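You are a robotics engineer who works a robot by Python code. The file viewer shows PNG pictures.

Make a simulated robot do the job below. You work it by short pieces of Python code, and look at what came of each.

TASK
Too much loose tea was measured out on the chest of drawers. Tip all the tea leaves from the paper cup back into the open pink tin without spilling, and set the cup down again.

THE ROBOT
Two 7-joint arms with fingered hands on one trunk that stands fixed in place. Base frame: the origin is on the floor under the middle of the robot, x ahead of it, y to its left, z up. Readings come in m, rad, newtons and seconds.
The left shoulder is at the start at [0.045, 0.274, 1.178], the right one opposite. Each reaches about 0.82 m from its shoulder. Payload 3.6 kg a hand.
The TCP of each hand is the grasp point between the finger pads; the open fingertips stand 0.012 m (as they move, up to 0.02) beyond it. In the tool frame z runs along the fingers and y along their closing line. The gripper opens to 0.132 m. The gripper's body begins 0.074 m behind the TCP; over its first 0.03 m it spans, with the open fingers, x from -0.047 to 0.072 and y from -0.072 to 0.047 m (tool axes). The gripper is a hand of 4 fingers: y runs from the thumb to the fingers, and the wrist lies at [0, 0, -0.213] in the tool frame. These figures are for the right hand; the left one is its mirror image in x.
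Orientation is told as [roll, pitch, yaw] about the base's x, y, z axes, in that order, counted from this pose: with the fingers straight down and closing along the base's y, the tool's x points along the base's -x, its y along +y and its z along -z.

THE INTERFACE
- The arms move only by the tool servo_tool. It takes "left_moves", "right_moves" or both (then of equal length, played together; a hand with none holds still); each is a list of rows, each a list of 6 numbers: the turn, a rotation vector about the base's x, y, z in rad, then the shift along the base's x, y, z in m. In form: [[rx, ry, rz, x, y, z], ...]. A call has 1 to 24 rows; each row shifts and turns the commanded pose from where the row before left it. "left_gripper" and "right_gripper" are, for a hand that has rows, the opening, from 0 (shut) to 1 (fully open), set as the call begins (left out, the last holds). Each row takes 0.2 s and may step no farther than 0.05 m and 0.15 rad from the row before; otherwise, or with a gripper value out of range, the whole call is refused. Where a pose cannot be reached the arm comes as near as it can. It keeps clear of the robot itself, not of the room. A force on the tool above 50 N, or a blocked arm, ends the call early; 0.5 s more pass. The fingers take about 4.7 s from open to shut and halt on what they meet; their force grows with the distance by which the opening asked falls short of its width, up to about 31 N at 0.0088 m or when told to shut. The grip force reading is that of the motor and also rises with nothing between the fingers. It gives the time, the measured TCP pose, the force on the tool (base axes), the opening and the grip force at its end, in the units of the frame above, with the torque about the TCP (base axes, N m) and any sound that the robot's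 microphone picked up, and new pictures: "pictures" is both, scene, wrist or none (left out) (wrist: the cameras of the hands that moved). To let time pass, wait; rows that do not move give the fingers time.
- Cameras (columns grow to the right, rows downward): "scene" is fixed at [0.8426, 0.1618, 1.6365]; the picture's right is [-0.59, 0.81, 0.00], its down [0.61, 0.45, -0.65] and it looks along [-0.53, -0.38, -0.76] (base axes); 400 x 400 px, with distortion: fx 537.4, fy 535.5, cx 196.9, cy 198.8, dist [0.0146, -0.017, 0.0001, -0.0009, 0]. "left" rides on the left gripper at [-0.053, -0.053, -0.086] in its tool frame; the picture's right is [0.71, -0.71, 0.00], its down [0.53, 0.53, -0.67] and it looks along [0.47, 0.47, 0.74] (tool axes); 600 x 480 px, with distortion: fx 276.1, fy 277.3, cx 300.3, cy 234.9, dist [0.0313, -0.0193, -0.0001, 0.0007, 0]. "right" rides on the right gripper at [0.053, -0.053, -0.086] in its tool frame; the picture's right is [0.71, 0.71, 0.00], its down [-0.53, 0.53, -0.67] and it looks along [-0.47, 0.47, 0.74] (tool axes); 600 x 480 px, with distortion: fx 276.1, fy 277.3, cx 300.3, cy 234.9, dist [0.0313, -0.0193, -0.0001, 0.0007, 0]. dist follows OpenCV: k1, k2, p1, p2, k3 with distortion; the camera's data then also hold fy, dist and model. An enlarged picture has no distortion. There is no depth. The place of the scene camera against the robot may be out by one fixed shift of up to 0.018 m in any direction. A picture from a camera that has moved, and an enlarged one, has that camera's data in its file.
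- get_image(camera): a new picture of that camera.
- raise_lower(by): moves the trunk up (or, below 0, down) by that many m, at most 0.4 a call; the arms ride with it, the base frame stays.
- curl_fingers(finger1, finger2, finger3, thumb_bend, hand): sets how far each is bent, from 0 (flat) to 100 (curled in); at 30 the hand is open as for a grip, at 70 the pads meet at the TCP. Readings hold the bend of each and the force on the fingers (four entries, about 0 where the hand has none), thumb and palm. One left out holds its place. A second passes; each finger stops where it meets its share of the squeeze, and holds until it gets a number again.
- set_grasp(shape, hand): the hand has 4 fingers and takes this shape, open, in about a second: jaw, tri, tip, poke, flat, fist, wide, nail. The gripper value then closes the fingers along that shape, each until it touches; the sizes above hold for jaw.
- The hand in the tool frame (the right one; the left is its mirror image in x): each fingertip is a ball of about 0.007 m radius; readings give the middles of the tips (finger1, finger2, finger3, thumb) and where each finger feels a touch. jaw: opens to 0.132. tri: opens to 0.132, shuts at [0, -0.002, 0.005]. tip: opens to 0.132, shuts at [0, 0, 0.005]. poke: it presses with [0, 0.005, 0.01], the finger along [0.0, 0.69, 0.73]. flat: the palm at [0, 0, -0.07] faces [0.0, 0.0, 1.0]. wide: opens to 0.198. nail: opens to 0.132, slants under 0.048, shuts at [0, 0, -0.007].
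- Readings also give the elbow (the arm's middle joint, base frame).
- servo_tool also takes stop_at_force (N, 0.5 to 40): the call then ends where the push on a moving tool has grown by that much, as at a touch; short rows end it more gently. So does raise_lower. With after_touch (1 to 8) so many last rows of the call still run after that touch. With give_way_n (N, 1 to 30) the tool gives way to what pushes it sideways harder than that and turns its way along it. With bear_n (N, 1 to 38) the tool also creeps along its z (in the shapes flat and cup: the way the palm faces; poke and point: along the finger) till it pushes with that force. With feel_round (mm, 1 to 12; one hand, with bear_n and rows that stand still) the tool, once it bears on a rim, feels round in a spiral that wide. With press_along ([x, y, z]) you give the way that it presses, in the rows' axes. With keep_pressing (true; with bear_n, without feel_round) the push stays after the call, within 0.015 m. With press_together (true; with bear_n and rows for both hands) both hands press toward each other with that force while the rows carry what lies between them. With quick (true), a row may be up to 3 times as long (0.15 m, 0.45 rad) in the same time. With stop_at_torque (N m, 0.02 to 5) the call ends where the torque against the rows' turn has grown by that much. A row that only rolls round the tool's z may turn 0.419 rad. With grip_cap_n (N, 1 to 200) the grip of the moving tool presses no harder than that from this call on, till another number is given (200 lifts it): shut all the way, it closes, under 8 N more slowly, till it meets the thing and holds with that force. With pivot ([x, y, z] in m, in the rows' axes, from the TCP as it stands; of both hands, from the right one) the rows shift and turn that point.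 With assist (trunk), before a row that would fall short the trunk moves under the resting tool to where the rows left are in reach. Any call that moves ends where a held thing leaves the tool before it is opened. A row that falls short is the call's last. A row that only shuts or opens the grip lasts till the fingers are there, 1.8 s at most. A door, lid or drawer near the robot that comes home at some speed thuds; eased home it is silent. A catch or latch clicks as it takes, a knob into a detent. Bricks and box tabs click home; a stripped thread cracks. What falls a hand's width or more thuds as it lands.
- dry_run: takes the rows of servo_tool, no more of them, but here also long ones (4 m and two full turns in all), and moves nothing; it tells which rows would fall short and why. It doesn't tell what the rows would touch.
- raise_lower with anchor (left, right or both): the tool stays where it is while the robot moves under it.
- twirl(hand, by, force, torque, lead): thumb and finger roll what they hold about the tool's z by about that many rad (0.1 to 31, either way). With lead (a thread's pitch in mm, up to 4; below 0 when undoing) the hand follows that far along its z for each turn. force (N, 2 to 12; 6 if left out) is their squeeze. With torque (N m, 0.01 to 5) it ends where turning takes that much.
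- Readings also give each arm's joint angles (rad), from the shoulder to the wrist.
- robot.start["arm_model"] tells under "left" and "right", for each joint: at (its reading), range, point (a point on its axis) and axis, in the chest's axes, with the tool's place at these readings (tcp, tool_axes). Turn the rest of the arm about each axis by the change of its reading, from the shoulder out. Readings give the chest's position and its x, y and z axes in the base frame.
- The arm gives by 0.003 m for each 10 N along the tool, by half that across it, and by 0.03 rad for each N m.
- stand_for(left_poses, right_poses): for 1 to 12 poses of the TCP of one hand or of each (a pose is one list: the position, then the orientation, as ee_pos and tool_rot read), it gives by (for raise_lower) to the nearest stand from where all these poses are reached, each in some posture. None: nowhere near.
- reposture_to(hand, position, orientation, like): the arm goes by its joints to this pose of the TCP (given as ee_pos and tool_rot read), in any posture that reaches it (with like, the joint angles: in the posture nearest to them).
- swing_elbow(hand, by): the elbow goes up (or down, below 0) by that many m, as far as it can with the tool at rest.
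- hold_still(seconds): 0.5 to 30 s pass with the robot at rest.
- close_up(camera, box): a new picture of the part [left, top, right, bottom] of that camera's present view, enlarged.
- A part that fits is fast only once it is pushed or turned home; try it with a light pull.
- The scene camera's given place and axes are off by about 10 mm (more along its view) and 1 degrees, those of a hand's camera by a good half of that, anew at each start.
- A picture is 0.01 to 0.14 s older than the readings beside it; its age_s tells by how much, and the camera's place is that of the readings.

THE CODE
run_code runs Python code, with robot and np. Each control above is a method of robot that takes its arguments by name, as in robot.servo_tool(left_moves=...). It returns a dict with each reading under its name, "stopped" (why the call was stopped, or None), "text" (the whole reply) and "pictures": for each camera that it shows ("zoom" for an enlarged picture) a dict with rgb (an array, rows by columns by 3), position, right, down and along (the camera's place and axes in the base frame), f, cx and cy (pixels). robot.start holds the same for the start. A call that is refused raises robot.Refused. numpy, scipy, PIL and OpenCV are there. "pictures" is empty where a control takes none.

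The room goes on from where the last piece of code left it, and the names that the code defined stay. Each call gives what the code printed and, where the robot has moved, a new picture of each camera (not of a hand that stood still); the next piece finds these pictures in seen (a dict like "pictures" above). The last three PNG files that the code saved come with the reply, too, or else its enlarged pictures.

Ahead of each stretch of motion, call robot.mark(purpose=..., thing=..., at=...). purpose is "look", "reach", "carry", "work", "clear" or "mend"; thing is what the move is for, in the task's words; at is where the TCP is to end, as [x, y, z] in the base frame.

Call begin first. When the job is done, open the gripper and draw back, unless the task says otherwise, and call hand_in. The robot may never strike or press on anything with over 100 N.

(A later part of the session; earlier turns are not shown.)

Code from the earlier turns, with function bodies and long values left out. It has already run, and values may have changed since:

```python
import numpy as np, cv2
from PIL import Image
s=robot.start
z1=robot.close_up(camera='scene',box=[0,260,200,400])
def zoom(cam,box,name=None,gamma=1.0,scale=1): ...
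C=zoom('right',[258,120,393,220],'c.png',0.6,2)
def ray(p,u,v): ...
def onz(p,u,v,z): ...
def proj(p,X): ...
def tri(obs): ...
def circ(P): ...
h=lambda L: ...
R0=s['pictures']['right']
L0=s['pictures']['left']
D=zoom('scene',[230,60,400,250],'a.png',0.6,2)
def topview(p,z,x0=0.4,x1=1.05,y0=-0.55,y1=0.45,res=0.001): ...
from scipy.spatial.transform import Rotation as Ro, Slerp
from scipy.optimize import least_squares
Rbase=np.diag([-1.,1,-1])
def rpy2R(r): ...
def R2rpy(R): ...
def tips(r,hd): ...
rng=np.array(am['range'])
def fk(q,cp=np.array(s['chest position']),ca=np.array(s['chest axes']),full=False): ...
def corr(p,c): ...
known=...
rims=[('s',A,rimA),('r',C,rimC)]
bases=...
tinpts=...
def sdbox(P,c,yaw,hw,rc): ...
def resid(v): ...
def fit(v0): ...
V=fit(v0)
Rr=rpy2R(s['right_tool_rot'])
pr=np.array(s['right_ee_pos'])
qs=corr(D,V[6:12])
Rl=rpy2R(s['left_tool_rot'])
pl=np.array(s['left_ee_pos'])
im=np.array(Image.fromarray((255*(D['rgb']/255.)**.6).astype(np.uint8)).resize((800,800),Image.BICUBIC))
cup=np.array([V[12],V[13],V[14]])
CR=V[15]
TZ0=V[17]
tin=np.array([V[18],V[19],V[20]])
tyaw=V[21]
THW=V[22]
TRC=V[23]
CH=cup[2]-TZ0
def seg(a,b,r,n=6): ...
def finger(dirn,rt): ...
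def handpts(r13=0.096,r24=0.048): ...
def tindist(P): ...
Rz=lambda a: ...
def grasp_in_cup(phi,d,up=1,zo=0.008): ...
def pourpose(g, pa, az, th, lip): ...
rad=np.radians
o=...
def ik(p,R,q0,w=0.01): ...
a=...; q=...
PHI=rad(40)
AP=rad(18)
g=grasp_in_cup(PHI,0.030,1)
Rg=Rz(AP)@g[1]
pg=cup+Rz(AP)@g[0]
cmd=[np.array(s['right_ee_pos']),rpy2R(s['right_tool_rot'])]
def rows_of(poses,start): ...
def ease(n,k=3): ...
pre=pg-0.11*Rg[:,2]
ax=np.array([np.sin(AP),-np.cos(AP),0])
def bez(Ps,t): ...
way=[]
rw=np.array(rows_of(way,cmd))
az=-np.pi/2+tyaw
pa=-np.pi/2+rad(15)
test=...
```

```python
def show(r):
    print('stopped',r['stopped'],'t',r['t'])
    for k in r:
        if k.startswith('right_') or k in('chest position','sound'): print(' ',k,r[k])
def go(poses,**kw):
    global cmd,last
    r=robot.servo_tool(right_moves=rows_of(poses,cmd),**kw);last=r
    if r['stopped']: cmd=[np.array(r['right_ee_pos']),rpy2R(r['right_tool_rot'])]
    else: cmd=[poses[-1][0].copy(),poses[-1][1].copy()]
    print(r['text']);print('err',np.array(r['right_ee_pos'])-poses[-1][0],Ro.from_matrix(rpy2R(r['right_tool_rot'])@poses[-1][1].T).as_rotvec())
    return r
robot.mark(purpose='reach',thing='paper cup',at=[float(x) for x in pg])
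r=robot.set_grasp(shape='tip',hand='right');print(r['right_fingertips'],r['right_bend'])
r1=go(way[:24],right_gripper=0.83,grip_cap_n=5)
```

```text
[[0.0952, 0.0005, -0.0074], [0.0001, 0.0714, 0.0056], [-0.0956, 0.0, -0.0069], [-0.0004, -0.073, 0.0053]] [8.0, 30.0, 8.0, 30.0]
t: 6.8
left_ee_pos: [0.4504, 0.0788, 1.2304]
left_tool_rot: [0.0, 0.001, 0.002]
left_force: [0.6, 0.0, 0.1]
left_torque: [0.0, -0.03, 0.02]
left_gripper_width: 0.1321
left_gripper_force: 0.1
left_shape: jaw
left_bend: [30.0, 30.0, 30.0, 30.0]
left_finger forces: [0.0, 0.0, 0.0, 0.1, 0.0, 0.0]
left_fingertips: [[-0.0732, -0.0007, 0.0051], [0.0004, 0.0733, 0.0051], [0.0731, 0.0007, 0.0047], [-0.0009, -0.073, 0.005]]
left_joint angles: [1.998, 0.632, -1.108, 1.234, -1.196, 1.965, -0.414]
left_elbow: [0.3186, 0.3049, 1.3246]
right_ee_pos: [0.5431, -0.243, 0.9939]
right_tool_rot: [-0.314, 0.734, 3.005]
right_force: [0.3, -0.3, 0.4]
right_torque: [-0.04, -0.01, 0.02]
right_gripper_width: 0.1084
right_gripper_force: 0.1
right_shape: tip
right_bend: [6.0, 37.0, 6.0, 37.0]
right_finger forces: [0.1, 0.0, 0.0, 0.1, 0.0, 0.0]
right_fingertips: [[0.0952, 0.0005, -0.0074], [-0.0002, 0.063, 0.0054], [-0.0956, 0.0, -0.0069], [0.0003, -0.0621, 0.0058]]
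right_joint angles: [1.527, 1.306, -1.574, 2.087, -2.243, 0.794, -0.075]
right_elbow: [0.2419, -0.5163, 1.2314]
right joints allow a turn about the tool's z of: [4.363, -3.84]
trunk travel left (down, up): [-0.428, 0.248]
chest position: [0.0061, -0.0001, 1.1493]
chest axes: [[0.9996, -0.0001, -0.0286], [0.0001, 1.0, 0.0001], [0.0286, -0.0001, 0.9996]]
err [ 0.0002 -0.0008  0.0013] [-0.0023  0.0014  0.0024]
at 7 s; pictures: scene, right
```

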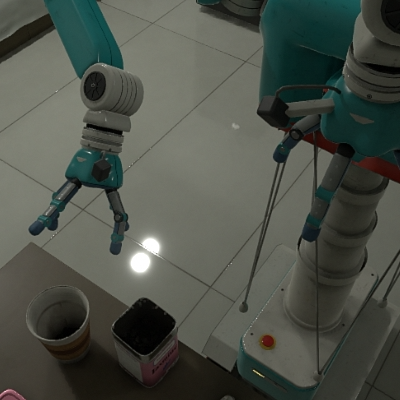

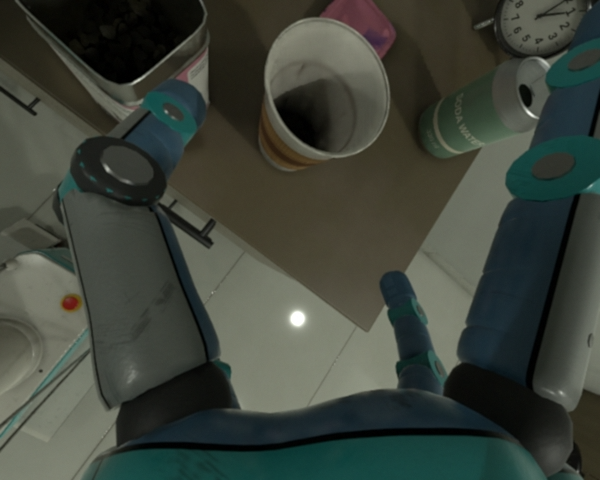

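```python
R1=seen['right'];S1=seen['scene']
F=zoom('right',[225,10,435,178]);G=zoom('right',[10,0,220,168]);J=zoom('scene',[15,140,145,270])
def rsq(c,yaw,hw,rc,z):
    P=[]
    for k,(sx,sy) in enumerate(((1,1),(-1,1),(-1,-1),(1,-1))):
        for t in np.linspace(0,np.pi/2,6)+k*np.pi/2: P.append([sx*(hw-rc)+rc*np.cos(t),sy*(hw-rc)+rc*np.sin(t),0])
    return np.array(P)@Rz(yaw).T+[c[0],c[1],z]
def ring(c,r,R=np.eye(3)):
    a=np.linspace(0,2*np.pi,72);return c+np.c_[r*np.cos(a),r*np.sin(a),0*a]@R.T
def overlay(p,k,name,curves=(),pts=(),sc=2,gam=.6):
    q=corr(p,V[:6] if k=='r' else V[6:12])
    im=(255*(p['rgb']/255.)**gam).astype(np.uint8);im=cv2.resize(im,None,fx=sc,fy=sc,interpolation=cv2.INTER_CUBIC)
    for P in curves:
        for u in (proj(q,P)+.5)*sc-.5:
            if np.all(np.abs(u)<5000): cv2.circle(im,tuple(int(round(x)) for x in u),1,(255,0,0),-1)
    for X in pts: cv2.circle(im,tuple(int(round(x)) for x in (proj(q,X)[0]+.5)*sc-.5),3,(255,255,0),-1)
    Image.fromarray(im).save(name)
cv=[ring(cup,CR),ring(np.r_[cup[:2],TZ0],V[16]),rsq(tin,tyaw,THW,TRC,tin[2]),rsq(tin,tyaw,THW,TRC,TZ0)]
overlay(F,'r','a.png',cv);overlay(G,'r','b.png',cv);overlay(J,'s','c.png',pts=tips(r1,'right'))
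```

```text
at 7 s; pictures: a.png, b.png, c.png
```

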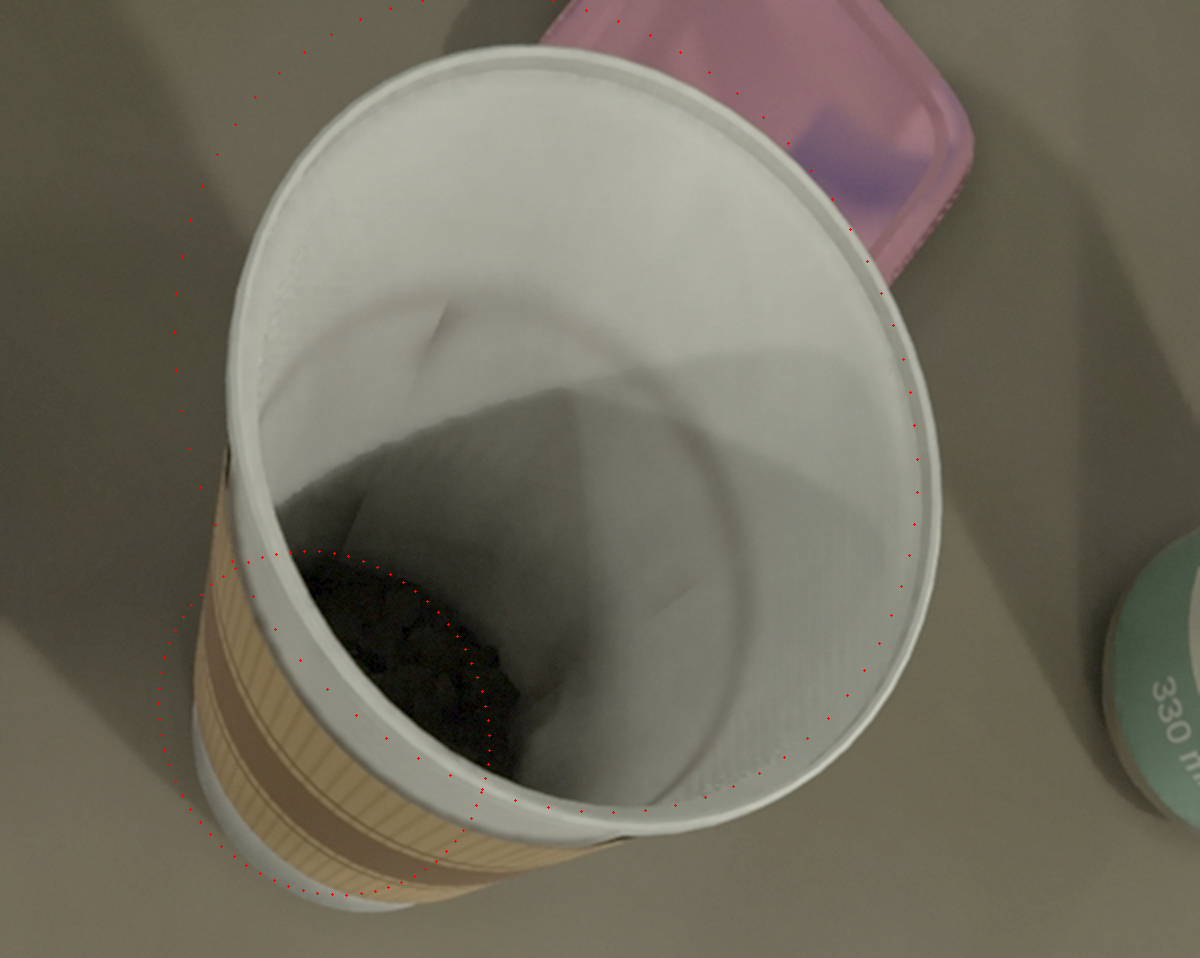

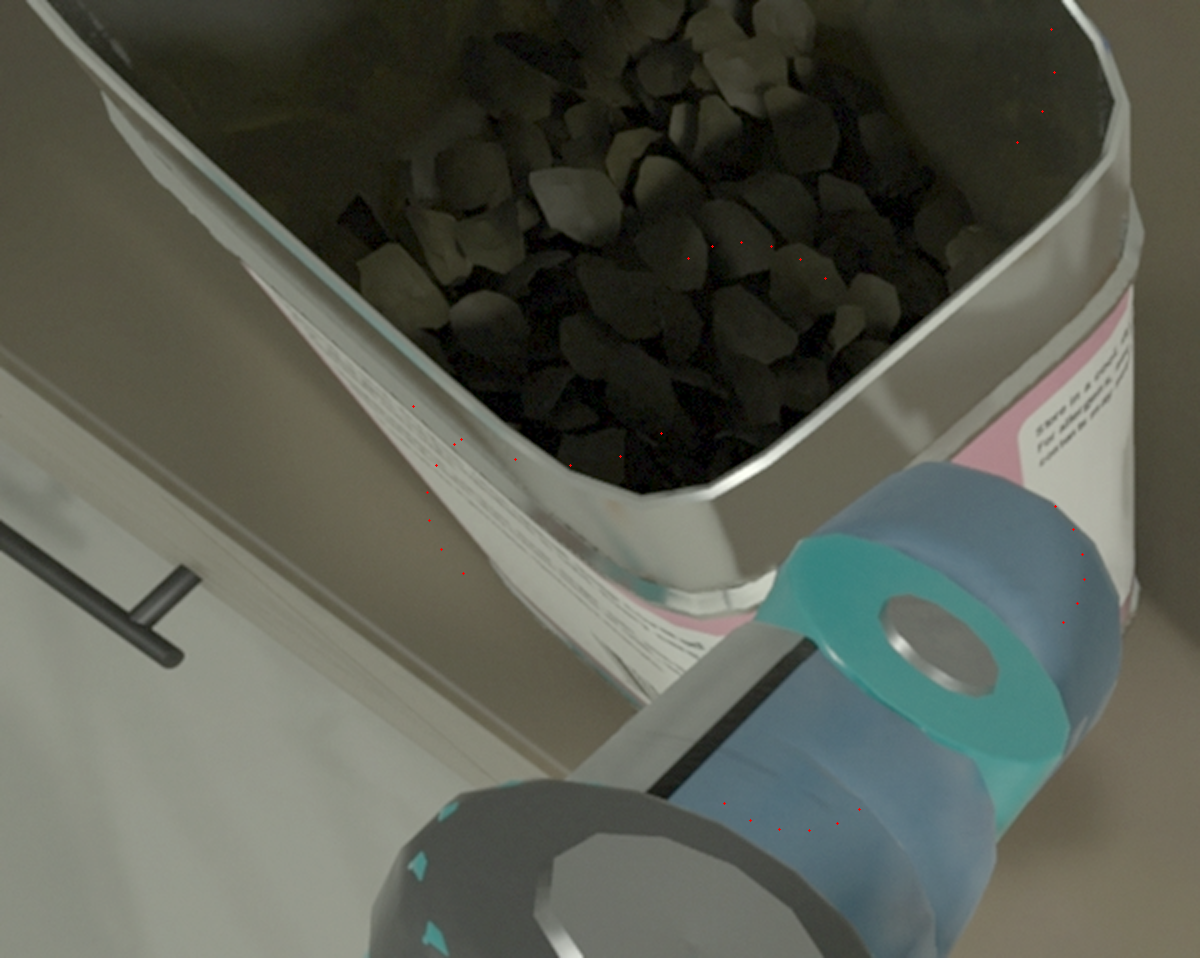

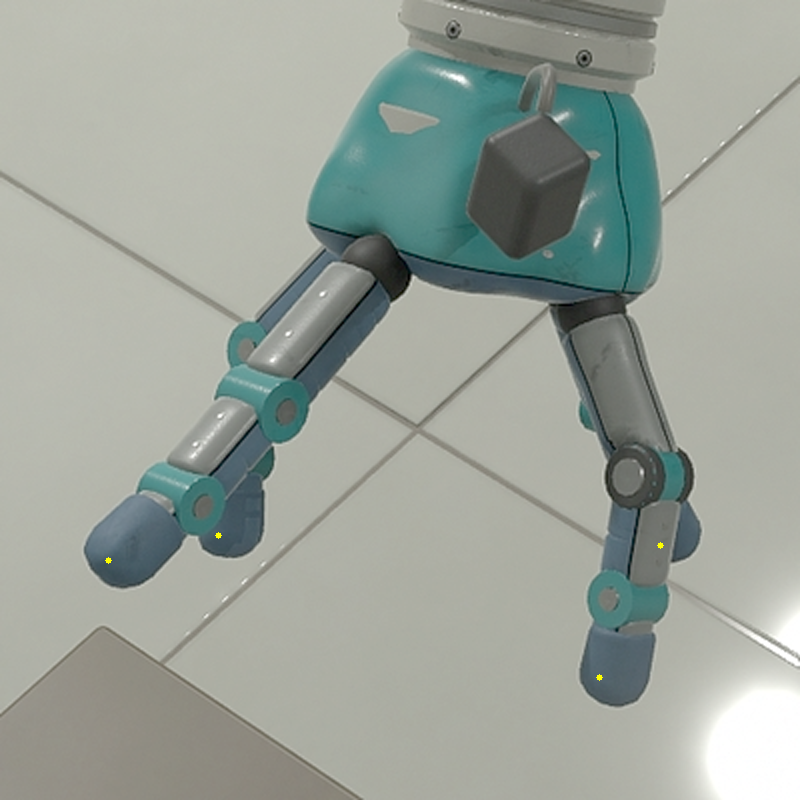

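```python
T1=tips(r1,'right')
known+=[('s',J,h((121,550)),T1[0]),('s',J,h((232,526)),T1[1]),('s',J,h((672,532)),T1[2]),('s',J,h((615,672)),T1[3])]
rims+=[('r',F,h([(540,44),(430,62),(330,124),(260,225),(226,380),(800,165),(700,92),(620,57),(880,275),(930,410),(941,520),(905,672),(820,775),(720,822),(640,836)]))]
bases+=[('r',F,h([(193,730),(205,790),(245,852),(300,895),(360,911),(400,908)]))]
tinpts+=[('r',G,h([(100,72),(250,213),(400,347),(500,432),(640,499),(712,494),(800,430),(950,314),(1080,203),(1122,100),(1102,42)]))]
pairs=[[('s',J,h((104,626))),('r',R0,(249,-1)),('r',R1,(368,332))]]
V=fit(V)
def unpack():
    global cup,CR,TZ0,tin,tyaw,THW,TRC,CH
    cup=np.array([V[12],V[13],V[14]]);CR=V[15];TZ0=V[17];tin=np.array([V[18],V[19],V[20]]);tyaw=V[21];THW=V[22];TRC=V[23];CH=cup[2]-TZ0
unpack()
cv=[ring(cup,CR),ring(np.r_[cup[:2],TZ0],V[16]),rsq(tin,tyaw,THW,TRC,tin[2]),rsq(tin,tyaw,THW,TRC,TZ0)]
overlay(F,'r','a.png',cv);overlay(C,'r','b.png',cv);overlay(z1['pictures']['zoom'],'s','c.png',cv)
```

```text
rms 0.741749825862234
right [-0.0045  0.0017 -0.0019  0.0003 -0.005  -0.0064] scene [ 0.0065 -0.0015  0.0064 -0.0077  0.015   0.0114]
cx 0.6413 +- 0.0004
cy -0.2144 +- 0.0003
cz 0.9318 +- 0.0006
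cr 0.0452 +- 0.0001
cb 0.03 +- 0.0004
tz 0.8206 +- 0.0015
tx 0.5862 +- 0.0005
ty -0.0995 +- 0.0004
th 0.9327 +- 0.0008
tyaw -0.0823 +- 0.0069
thw 0.0362 +- 0.0001
trc 0.0136 +- 0.0006
at 7 s; pictures: a.png, b.png, c.png
```

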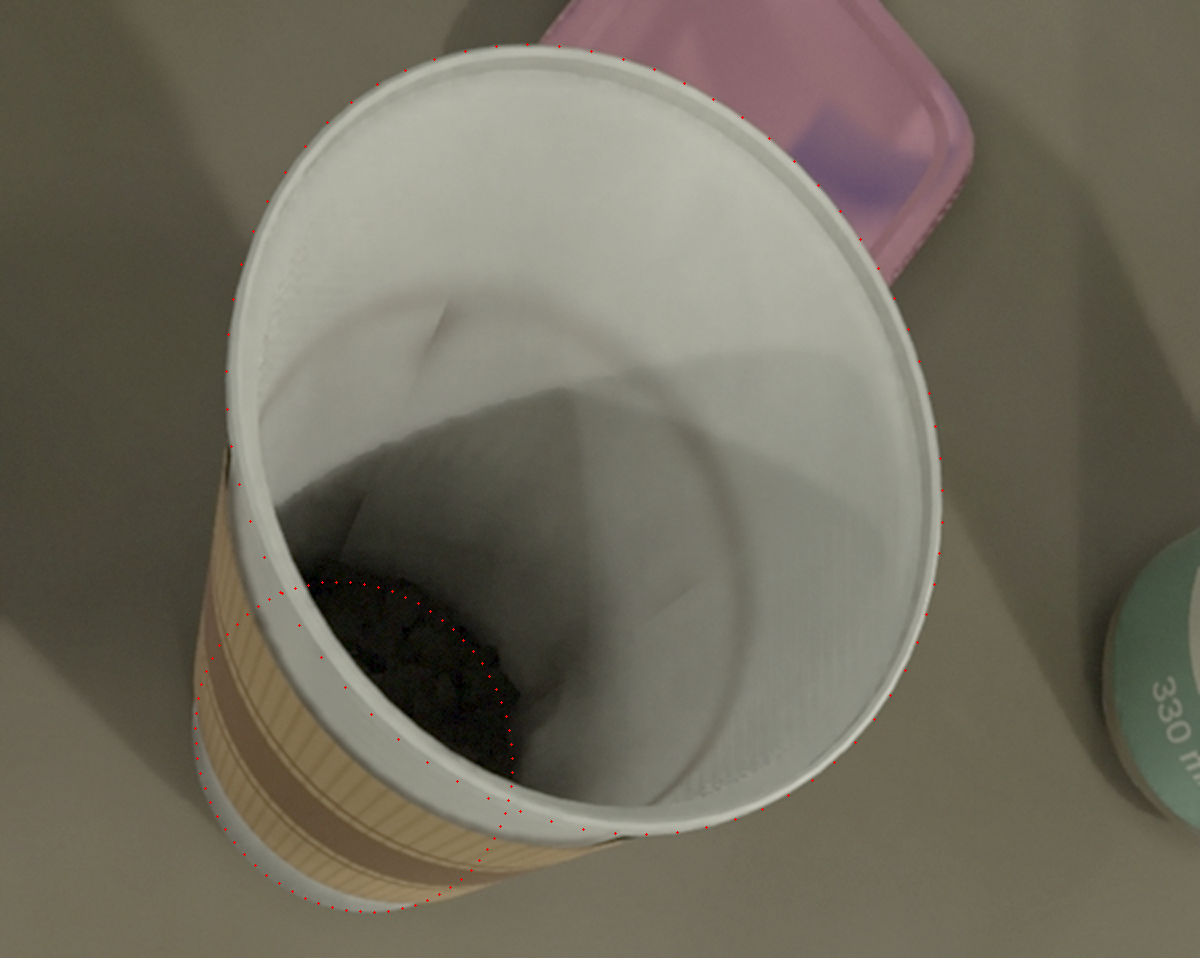

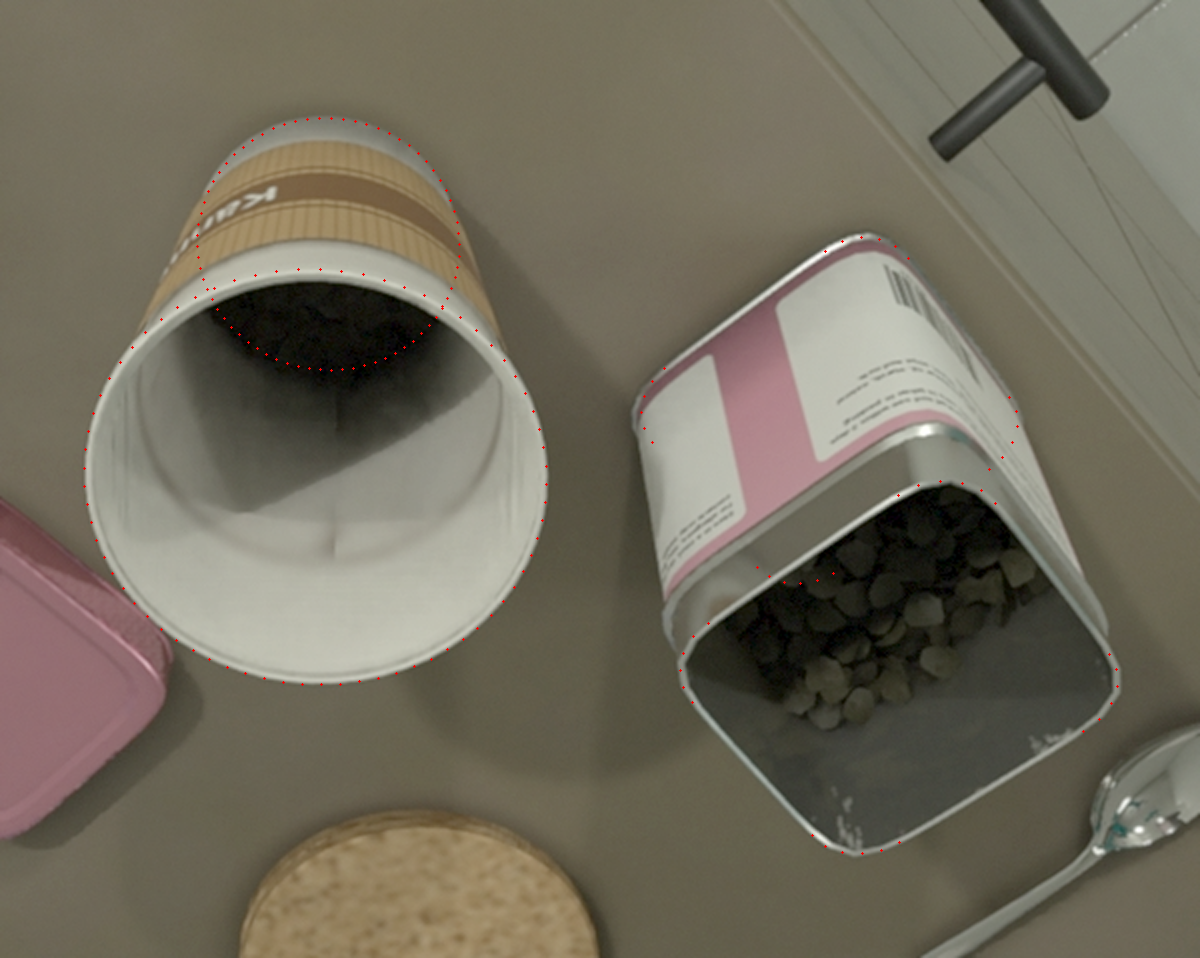

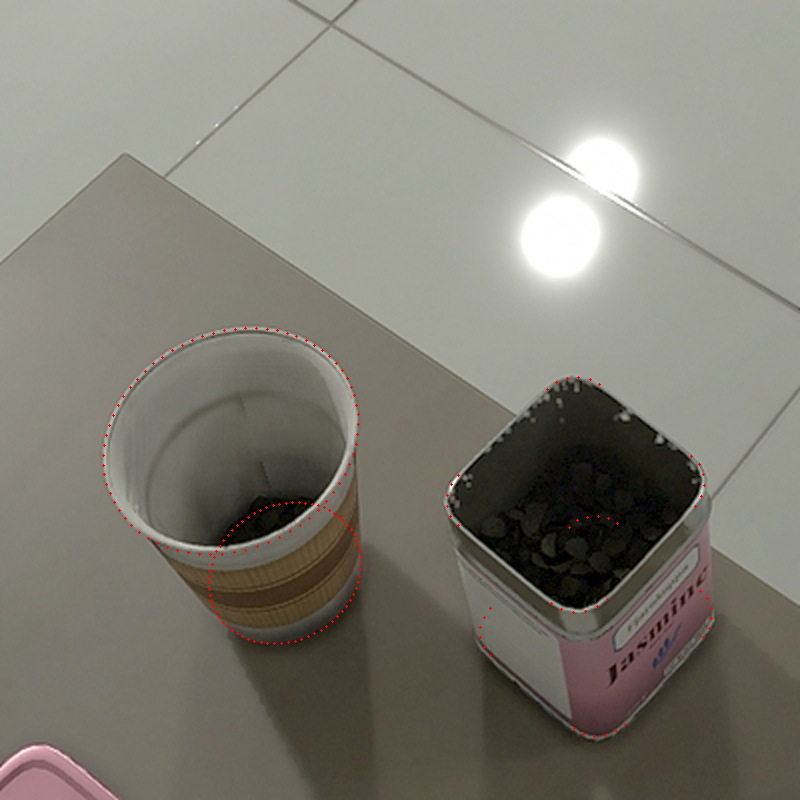

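```python
g=grasp_in_cup(PHI,0.030,1,zo=0.0045)
Rg=Rz(AP)@g[1];pg=cup+Rz(AP)@g[0]
sl=Slerp([0,1],Ro.from_matrix([cmd[1],Rg]))
way2=[(bez([cmd[0],pg-0.07*Rg[:,2],pg],t),sl(min(1,t/0.5)).as_matrix()) for t in ease(10,3)]
H=handpts(0.0955,0.063)
def cupdist(P,c=None):
    c=cup if c is None else c
    rr=np.hypot(P[:,0]-c[0],P[:,1]-c[1]);dz=P[:,2]-c[2]
    return np.where(dz>0,np.hypot(np.maximum(rr-CR,0),dz),rr-(CR+dz*0.135))
for p,R in way2:
    P=p+H[:,:3]@R.T;print(p,[round(1000*float((x-H[:,3]).min())) for x in(tindist(P),cupdist(P),P[:,2]-TZ0)])
    assert min((x-H[:,3]).min() for x in(tindist(P),cupdist(P),P[:,2]-TZ0))>0.005
robot.mark(purpose='reach',thing='paper cup',at=[float(x) for x in pg])
r2=go(way2)
K=robot.get_image(camera='right')['pictures']['right']
overlay(K,'r','a.png',cv,pts=tips(r2,'right'));overlay(zoom('scene',[0,220,180,400]),'s','b.png',cv,pts=tips(r2,'right'))
print(tips(r2,'right')-cup)
```

```text
[ 0.5466 -0.2413  0.989 ] [71, 76, 104]
[ 0.5541 -0.2396  0.9818] [62, 67, 94]
[ 0.5654 -0.2367  0.971 ] [49, 53, 81]
[ 0.577  -0.2337  0.9601] [37, 40, 68]
[ 0.5887 -0.2304  0.9492] [28, 28, 55]
[ 0.6007 -0.227   0.9382] [22, 20, 44]
[ 0.6129 -0.2234  0.9271] [17, 16, 33]
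[ 0.6253 -0.2195  0.9159] [13, 12, 22]
[ 0.6337 -0.2169  0.9085] [13, 10, 14]
[ 0.638  -0.2155  0.9047] [14, 7, 11]
t: 9.3
left_ee_pos: [0.4505, 0.0788, 1.2304]
left_tool_rot: [0.0, 0.001, 0.002]
left_force: [0.6, 0.3, 1.2]
left_torque: [-0.04, -0.01, -0.02]
left_gripper_width: 0.1321
left_gripper_force: 0.0
left_shape: jaw
left_bend: [30.0, 30.0, 30.0, 30.0]
left_finger forces: [0.0, 0.1, 0.1, 0.1, 0.1, 0.0]
left_fingertips: [[-0.0732, -0.0007, 0.0051], [0.0004, 0.0733, 0.0051], [0.0731, 0.0007, 0.0047], [-0.0009, -0.073, 0.005]]
left_joint angles: [1.998, 0.632, -1.108, 1.232, -1.194, 1.967, -0.414]
left_elbow: [0.3227, 0.308, 1.3218]
right_ee_pos: [0.6371, -0.2163, 0.9058]
right_tool_rot: [0.006, 0.875, -2.823]
right_force: [0.2, -0.2, -0.3]
right_torque: [-0.01, -0.02, -0.02]
right_gripper_width: 0.1084
right_gripper_force: 0.0
right_shape: tip
right_bend: [6.0, 37.0, 6.0, 37.0]
right_finger forces: [0.0, 0.0, 0.0, 0.0, 0.0, 0.0]
right_fingertips: [[0.0952, 0.0005, -0.0074], [-0.0002, 0.063, 0.0054], [-0.0956, 0.0, -0.0069], [0.0003, -0.0621, 0.0058]]
right_joint angles: [1.415, 0.983, -1.672, 1.642, -2.52, 0.572, -0.257]
right_elbow: [0.302, -0.4581, 1.1696]
right joints allow a turn about the tool's z of: [4.712, -3.491]
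trunk travel left (down, up): [-0.428, 0.248]
chest position: [0.0063, -0.0001, 1.1489]
chest axes: [[0.9996, 0.0, -0.0288], [0.0, 1.0, 0.0001], [0.0288, -0.0001, 0.9996]]
err [-0.0009 -0.0008  0.0011] [-0.0029 -0.0034 -0.0002]
[[ 0.0485  0.015   0.0518]
 [ 0.0191 -0.0606 -0.0294]
 [-0.0674 -0.0227 -0.095 ]
 [-0.0189  0.0586 -0.0297]]
at 9 s; pictures: scene, right, a.png, b.png
```

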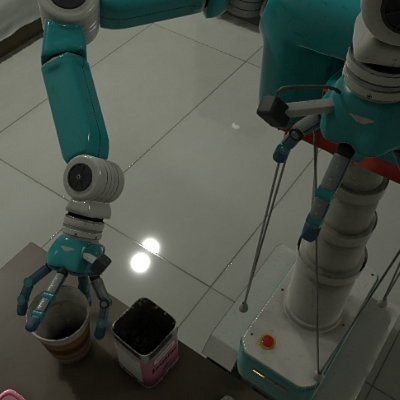

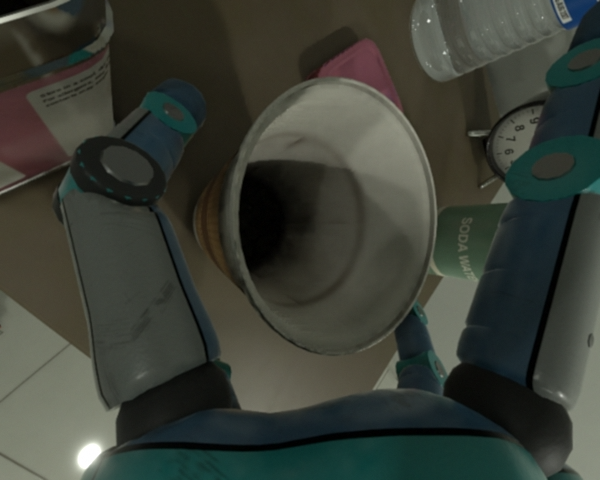

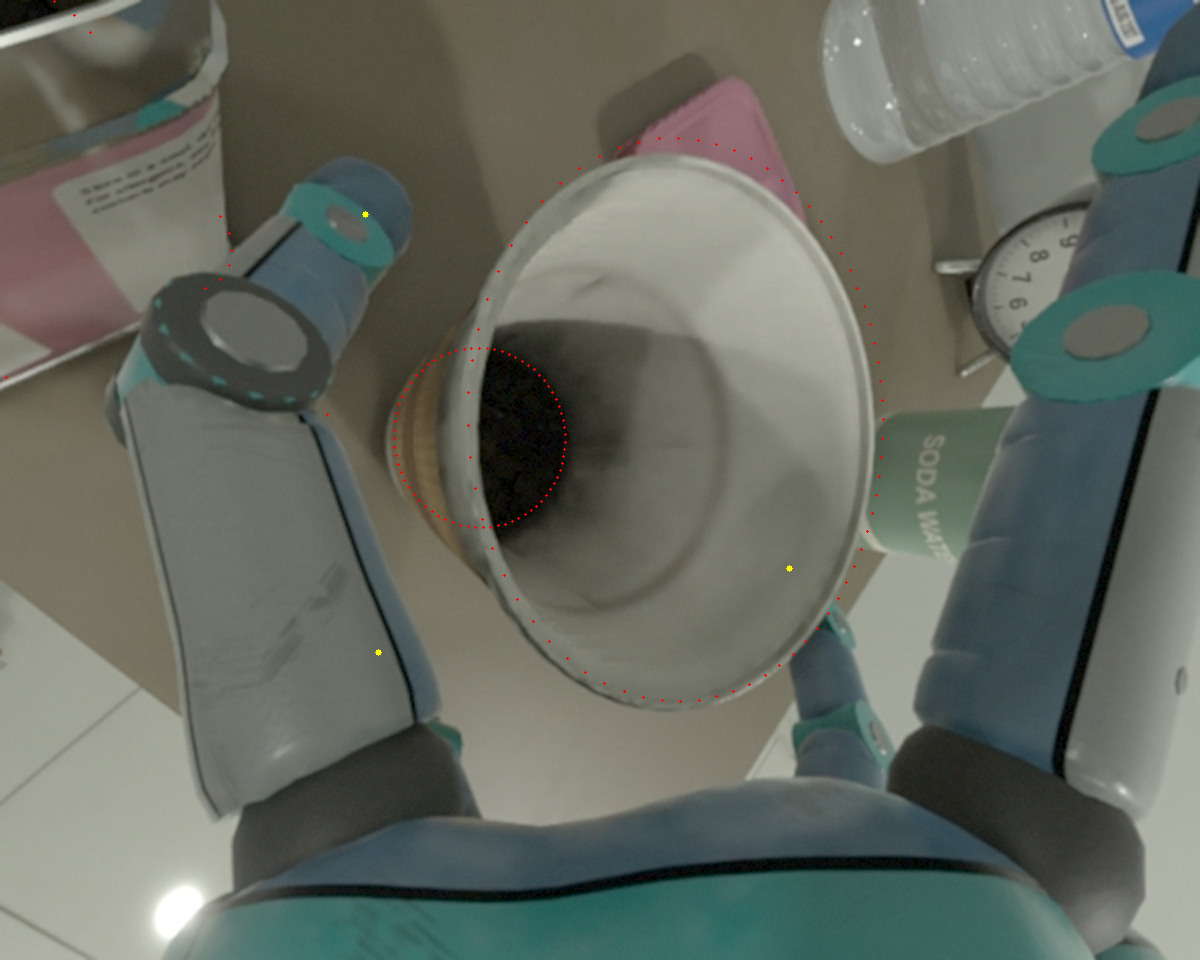

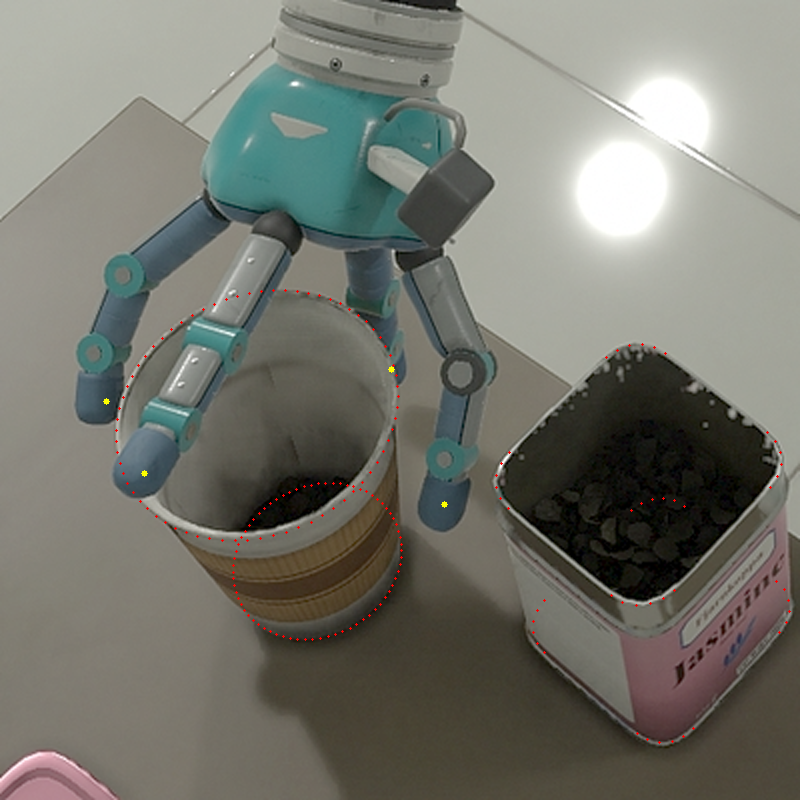

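```python
K2=zoom('scene',[0,220,180,400]);T2=tips(r2,'right')
rimK=h([(660,153),(600,166),(540,208),(500,268),(740,170),(800,221),(850,310),(874,430),(862,540),(825,620),(760,688),(680,710),(600,693),(530,635),(493,565)])
rims+=[('r',K,rimK)]
known+=[('s',K2,h((138,470)),T2[0]),('s',K2,h((98,402)),T2[1]),('s',K2,h((441,508)),T2[3]),('r',K,h((358,211)),T2[3])]
tinpts+=[('r',K,h([(20,38),(70,22),(110,5)]))]
Vold=V.copy();V=fit(V);unpack()
print((T2-cup)@Rz(AP))
q=corr(K,V[:6])
for z in(0.926,0.928,0.93,0.932):print(z,circ([onz(q,*u,z) for u in rimK]))
cv=[ring(cup,CR),ring(np.r_[cup[:2],TZ0],V[16]),rsq(tin,tyaw,THW,TRC,tin[2]),rsq(tin,tyaw,THW,TRC,TZ0)]
overlay(K,'r','a.png',cv,pts=T2)
```

```text
rms 1.0647109099481962
right [-0.0028  0.0001 -0.002  -0.0034 -0.0084 -0.0109] scene [ 0.0067 -0.0013  0.0077 -0.0079  0.0141  0.0122]
cx 0.6415 +- 0.0002
cy -0.2147 +- 0.0002
cz 0.9319 +- 0.0004
cr 0.0451 +- 0.0001
cb 0.0297 +- 0.0004
tz 0.8208 +- 0.0013
tx 0.5866 +- 0.0004
ty -0.1 +- 0.0003
th 0.9329 +- 0.0006
tyaw -0.0807 +- 0.0064
thw 0.0361 +- 0.0001
trc 0.0135 +- 0.0006
[[ 0.0506 -0.0004  0.0517]
 [-0.0007 -0.0632 -0.0295]
 [-0.0713 -0.0004 -0.0951]
 [-0.      0.0619 -0.0299]]
0.926 (array([ 0.6453, -0.2188]), np.float64(0.048645436579193145), np.float64(0.0007452149063150471))
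0.928 (array([ 0.6437, -0.2175]), np.float64(0.04732789511932322), np.float64(0.0007250310698726921))
0.93 (array([ 0.6422, -0.2163]), np.float64(0.04601035365945922), np.float64(0.0007048472334303174))
0.932 (array([ 0.6406, -0.2151]), np.float64(0.044692812199584285), np.float64(0.0006846633969879443))
at 9 s; pictures: a.png
```

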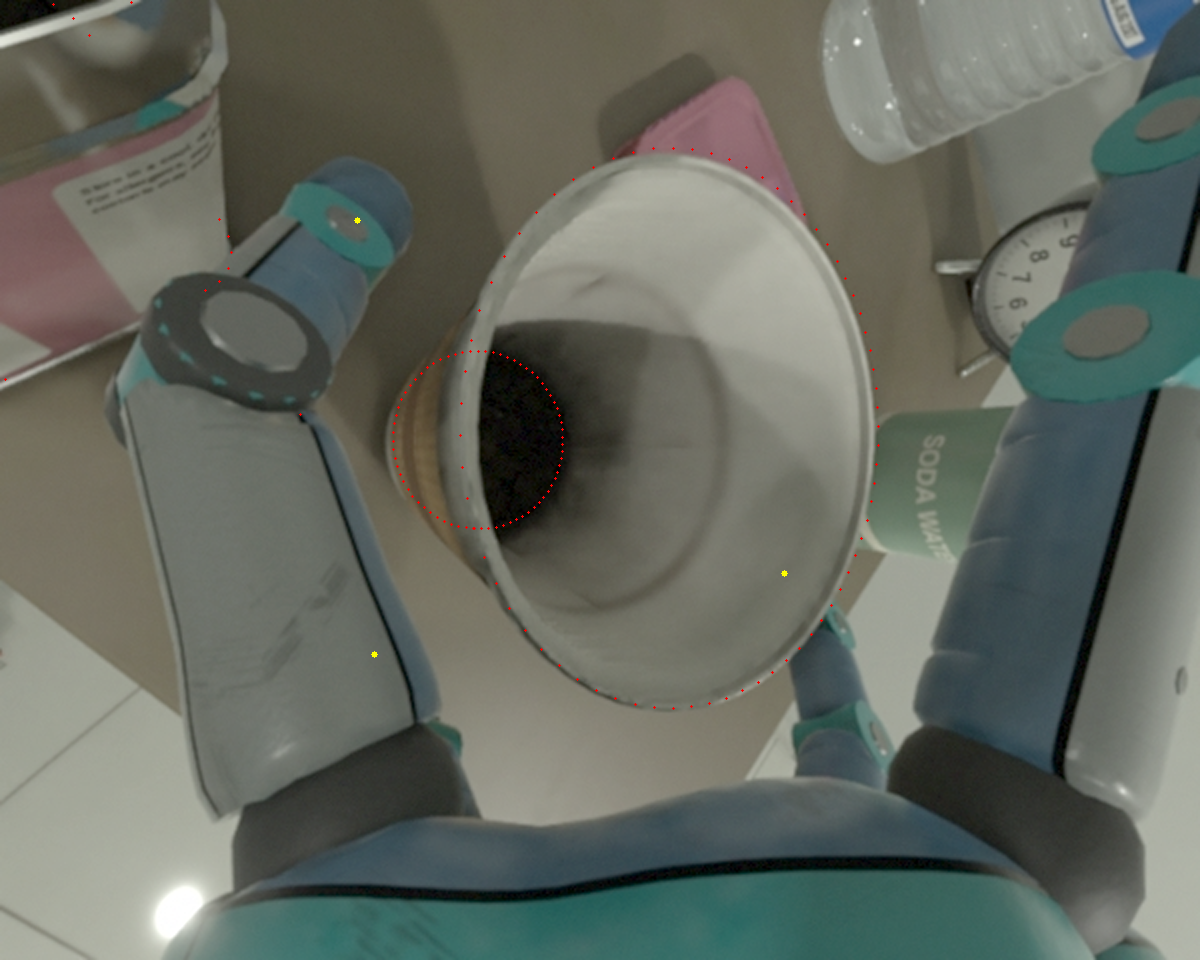

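```python
robot.mark(purpose='reach',thing='paper cup',at=[float(x) for x in pg])
r3=go([tuple(cmd)]*3,right_gripper=0.0,grip_cap_n=5)
K3=robot.get_image(camera='right')['pictures']['right']
overlay(K3,'r','a.png',cv,pts=tips(r3,'right'));overlay(zoom('scene',[0,220,180,400]),'s','b.png',cv,pts=tips(r3,'right'))
```

```text
t: 11.6
left_ee_pos: [0.4506, 0.0789, 1.2303]
left_tool_rot: [0.0, 0.001, 0.002]
left_force: [0.5, 0.3, -0.3]
left_mean force: [-0.01, -0.02, 0.15]
left_torque: [0.0, -0.02, -0.02]
left_gripper_width: 0.1321
left_gripper_force: 0.1
left_shape: jaw
left_bend: [30.0, 30.0, 30.0, 30.0]
left_finger forces: [0.0, 0.1, 0.0, 0.0, 0.0, 0.1]
left_fingertips: [[-0.0732, -0.0007, 0.0051], [0.0004, 0.0733, 0.0051], [0.0731, 0.0007, 0.0047], [-0.0009, -0.073, 0.005]]
left_joint angles: [1.998, 0.632, -1.108, 1.232, -1.194, 1.967, -0.414]
left_elbow: [0.3227, 0.308, 1.3218]
right_ee_pos: [0.6374, -0.2163, 0.9054]
right_tool_rot: [0.006, 0.875, -2.823]
right_force: [-0.9, -0.2, 0.0]
right_mean force: [-0.11, -0.14, -0.04]
right_torque: [-0.01, -0.01, 0.03]
right_gripper_width: 0.0734
right_gripper_force: 4.7
right_shape: tip
right_bend: [18.0, 49.0, 18.0, 46.0]
right_finger forces: [0.0, 4.2, 0.0, 0.0, 4.0, 0.0]
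right_fingertips: [[0.0826, -0.0003, 0.0014], [0.0, 0.041, 0.005], [-0.0826, -0.0005, 0.0014], [-0.0001, -0.0476, 0.0051]]
right_touch: [-, [0.0007, 0.0363, 0.0046], -, [0.0004, -0.0424, 0.0027]]
right_joint angles: [1.415, 0.983, -1.672, 1.641, -2.52, 0.571, -0.257]
right_elbow: [0.302, -0.4561, 1.1677]
right joints allow a turn about the tool's z of: [4.712, -3.491]
trunk travel left (down, up): [-0.428, 0.248]
chest position: [0.0064, 0.0, 1.1489]
chest axes: [[0.9996, 0.0, -0.0289], [0.0, 1.0, 0.0], [0.0289, 0.0, 0.9996]]
err [-0.0006 -0.0008  0.0007] [-0.0029 -0.0034 -0.0002]
at 12 s; pictures: scene, right, a.png, b.png
```

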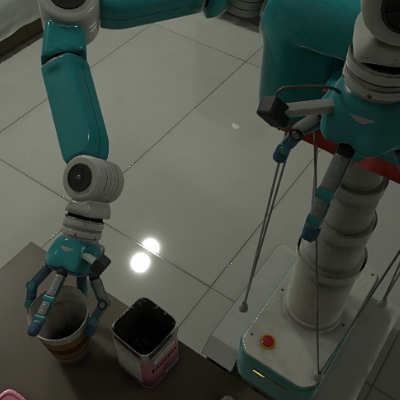

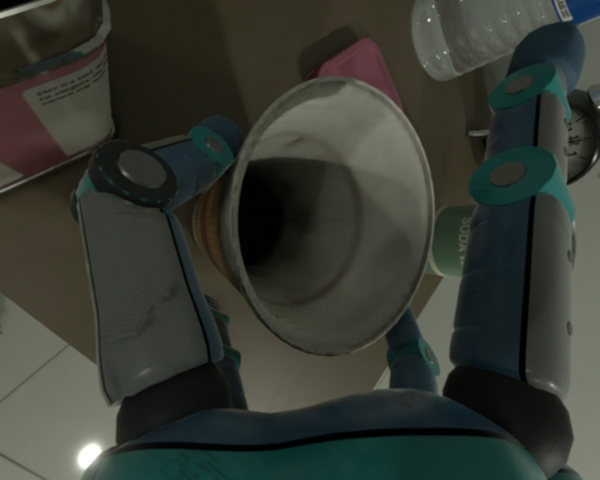

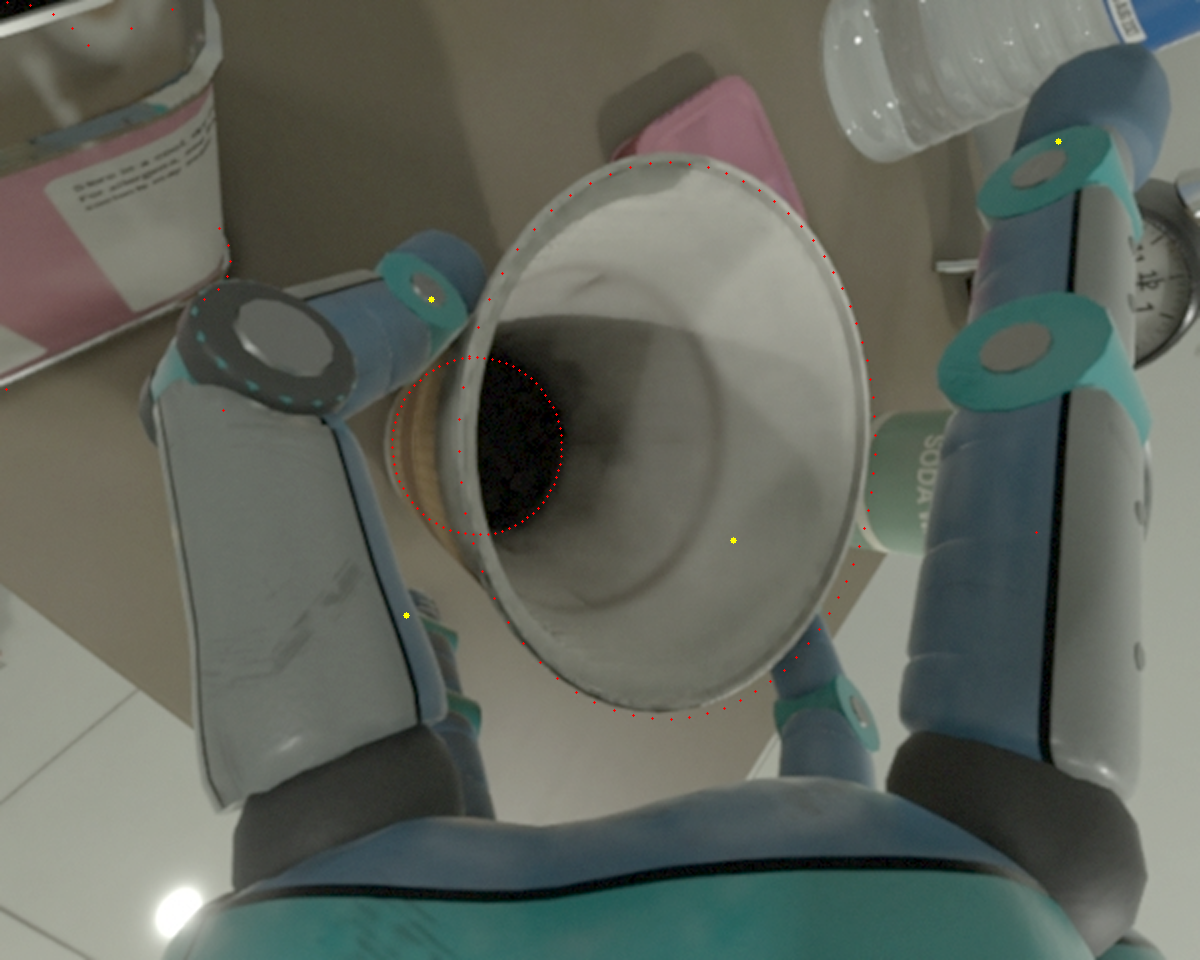

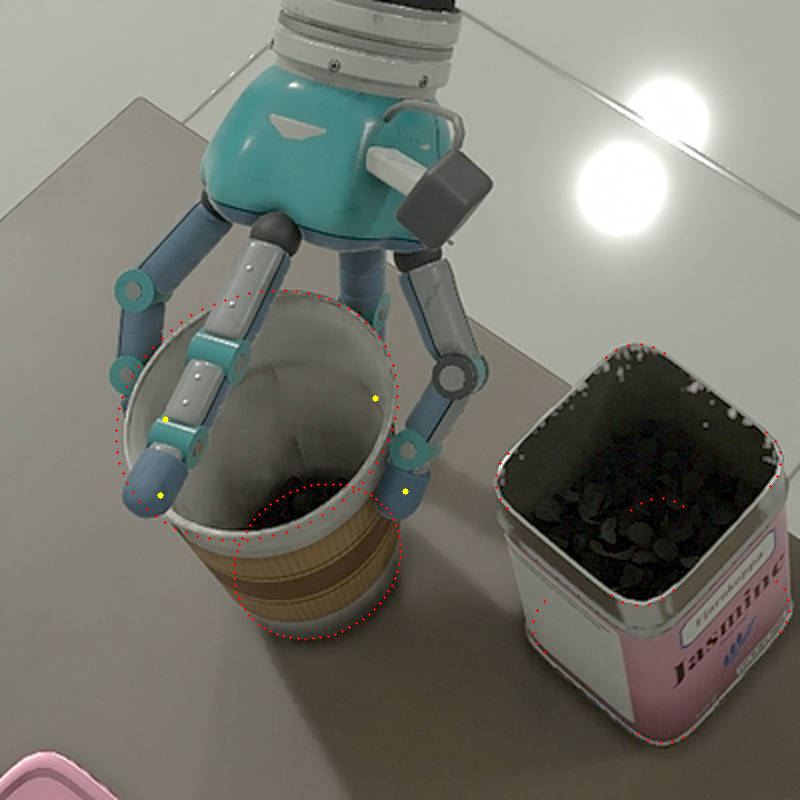

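```python
cup0=cup.copy();pg0,Rg0=cmd[0].copy(),cmd[1].copy()
Rc0=Rz(AP);c0=cup+Rc0@[0,0.001,0]
g=(Rc0.T@(pg0-c0),Rc0.T@Rg0)
def finger2(dirn,Q):
    X=[np.r_[np.array(dirn)*a,b] for a,b in Q]
    return seg(X[0],X[1],0.0095)+seg(X[1],X[2],0.0085)+seg(X[2],X[3],0.0075,3)
H=handpts(0.0826,0.048)
Qp=[[0.034,-0.076],[0.055,-0.038],[0.05,-0.011],[0.043,0.005]]
H=np.vstack([H,finger2((0,1),Qp),finger2((0,-1),Qp)])
CP=np.vstack([ring(np.array([0,0,-d]),CR-0.135*d) for d in np.linspace(0,CH,23)])
def clear(p,R,c,Rc): 
    P=p+H[:,:3]@R.T;Q=c+CP@Rc.T
    return round(1000*(tindist(P)-H[:,3]).min()),round(1000*tindist(Q).min()),round(1000*(Q[:,2].min()-TZ0))
az=-np.pi/2+tyaw;pa=-np.pi/2+rad(18);pd=np.array([np.cos(az),np.sin(az),0])
sm=lambda t:(lambda u:u*u*(3-2*u))(np.clip(t,0,1))
lip0=c0+CR*np.array([np.cos(AP+pa),np.sin(AP+pa),0]);lipE=tin-0.014*pd+[0,0,0.05]
def carry(t):
    lip=bez([lip0,lip0+[0,0,0.10],lip0+[0,0,0.17],lipE+[0.005,-0.03,0.06],lipE],t)
    u=np.clip((t-0.12)/0.88,0,1)
    return pourpose(g,pa,AP+pa+(az-AP-pa)*sm(u),rad(60)*(0.5*sm(u)+0.5*u),lip)
way3=[carry(t) for t in ease(20,3)]
for w in way3: print(w[0],clear(*w))
rw=np.array(rows_of([w[:2] for w in way3],cmd));print(np.linalg.norm(rw[:,:3],axis=1),np.linalg.norm(rw[:,3:],axis=1))
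print(robot.dry_run(right_moves=rw.tolist())['text'])
for th in(70,80,90,100,110,120,130,140,150):
    print(th,[clear(*pourpose(g,pa,az,rad(th),tin-0.014*pd+[0,0,hh]))[:2] for hh in(0.005,0.01,0.015,0.02,0.03,0.04)])
```

```text
[ 0.638  -0.2155  0.912 ] (25, 38, 7)
[ 0.6379 -0.2154  0.9263] (25, 39, 22)
[ 0.6376 -0.2148  0.9464] (28, 41, 42)
[ 0.6365 -0.2124  0.9662] (35, 41, 61)
[ 0.635  -0.208   0.9847] (48, 36, 78)
[ 0.6332 -0.2017  1.0013] (63, 27, 93)
[ 0.6311 -0.1933  1.016 ] (56, 15, 107)
[ 0.6286 -0.1831  1.0284] (50, 22, 119)
[ 0.6258 -0.1712  1.0385] (50, 32, 128)
[ 0.6227 -0.158   1.0461] (56, 29, 136)
[ 0.6191 -0.1436  1.0512] (65, 30, 142)
[ 0.6152 -0.1286  1.0537] (71, 34, 146)
[ 0.611  -0.1133  1.0536] (75, 36, 148)
[ 0.6065 -0.0981  1.0511] (72, 36, 148)
[ 0.6019 -0.0833  1.0463] (65, 41, 146)
[ 0.5973 -0.0695  1.0393] (56, 47, 142)
[ 0.5932 -0.0572  1.0305] (46, 48, 136)
[ 0.5899 -0.047   1.0202] (35, 45, 129)
[ 0.5884 -0.0416  1.0127] (27, 41, 123)
[ 0.5879 -0.0395  1.0088] (23, 38, 120)
[0.     0.     0.     0.0325 0.0526 0.0671 0.0796 0.09   0.0978 0.1031
 0.1059 0.1061 0.1038 0.0988 0.0914 0.0815 0.0692 0.055  0.0283 0.0117] [0.0073 0.0143 0.0201 0.0199 0.019  0.0179 0.017  0.0163 0.0158 0.0156
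 0.0156 0.0157 0.0159 0.0161 0.0162 0.0161 0.0157 0.0149 0.0093 0.0045]
every row is in reach
right fingertips at the last pose, as now bent (base frame): [[0.634, -0.107, 1.027], [0.577, -0.057, 0.973], [0.543, 0.027, 0.991], [0.608, -0.017, 1.046]]
70 [(-10, 1), (-6, 5), (-1, 10), (3, 15), (11, 25), (20, 34)]
80 [(-6, 4), (-1, 9), (3, 14), (8, 19), (17, 29), (26, 39)]
90 [(-3, 5), (2, 10), (7, 15), (12, 20), (22, 30), (32, 40)]
100 [(0, 5), (5, 10), (10, 15), (15, 20), (25, 30), (35, 40)]
110 [(2, 5), (7, 10), (12, 15), (17, 20), (26, 30), (35, 40)]
120 [(3, 5), (8, 10), (13, 15), (17, 20), (26, 30), (36, 40)]
130 [(-1, 5), (3, 10), (7, 15), (12, 20), (22, 30), (32, 40)]
140 [(-4, 5), (-4, 10), (-1, 15), (3, 20), (13, 30), (22, 40)]
150 [(-6, 5), (-6, 10), (-6, 15), (-6, 20), (3, 30), (13, 40)]
at 12 s; pictures: scene
```

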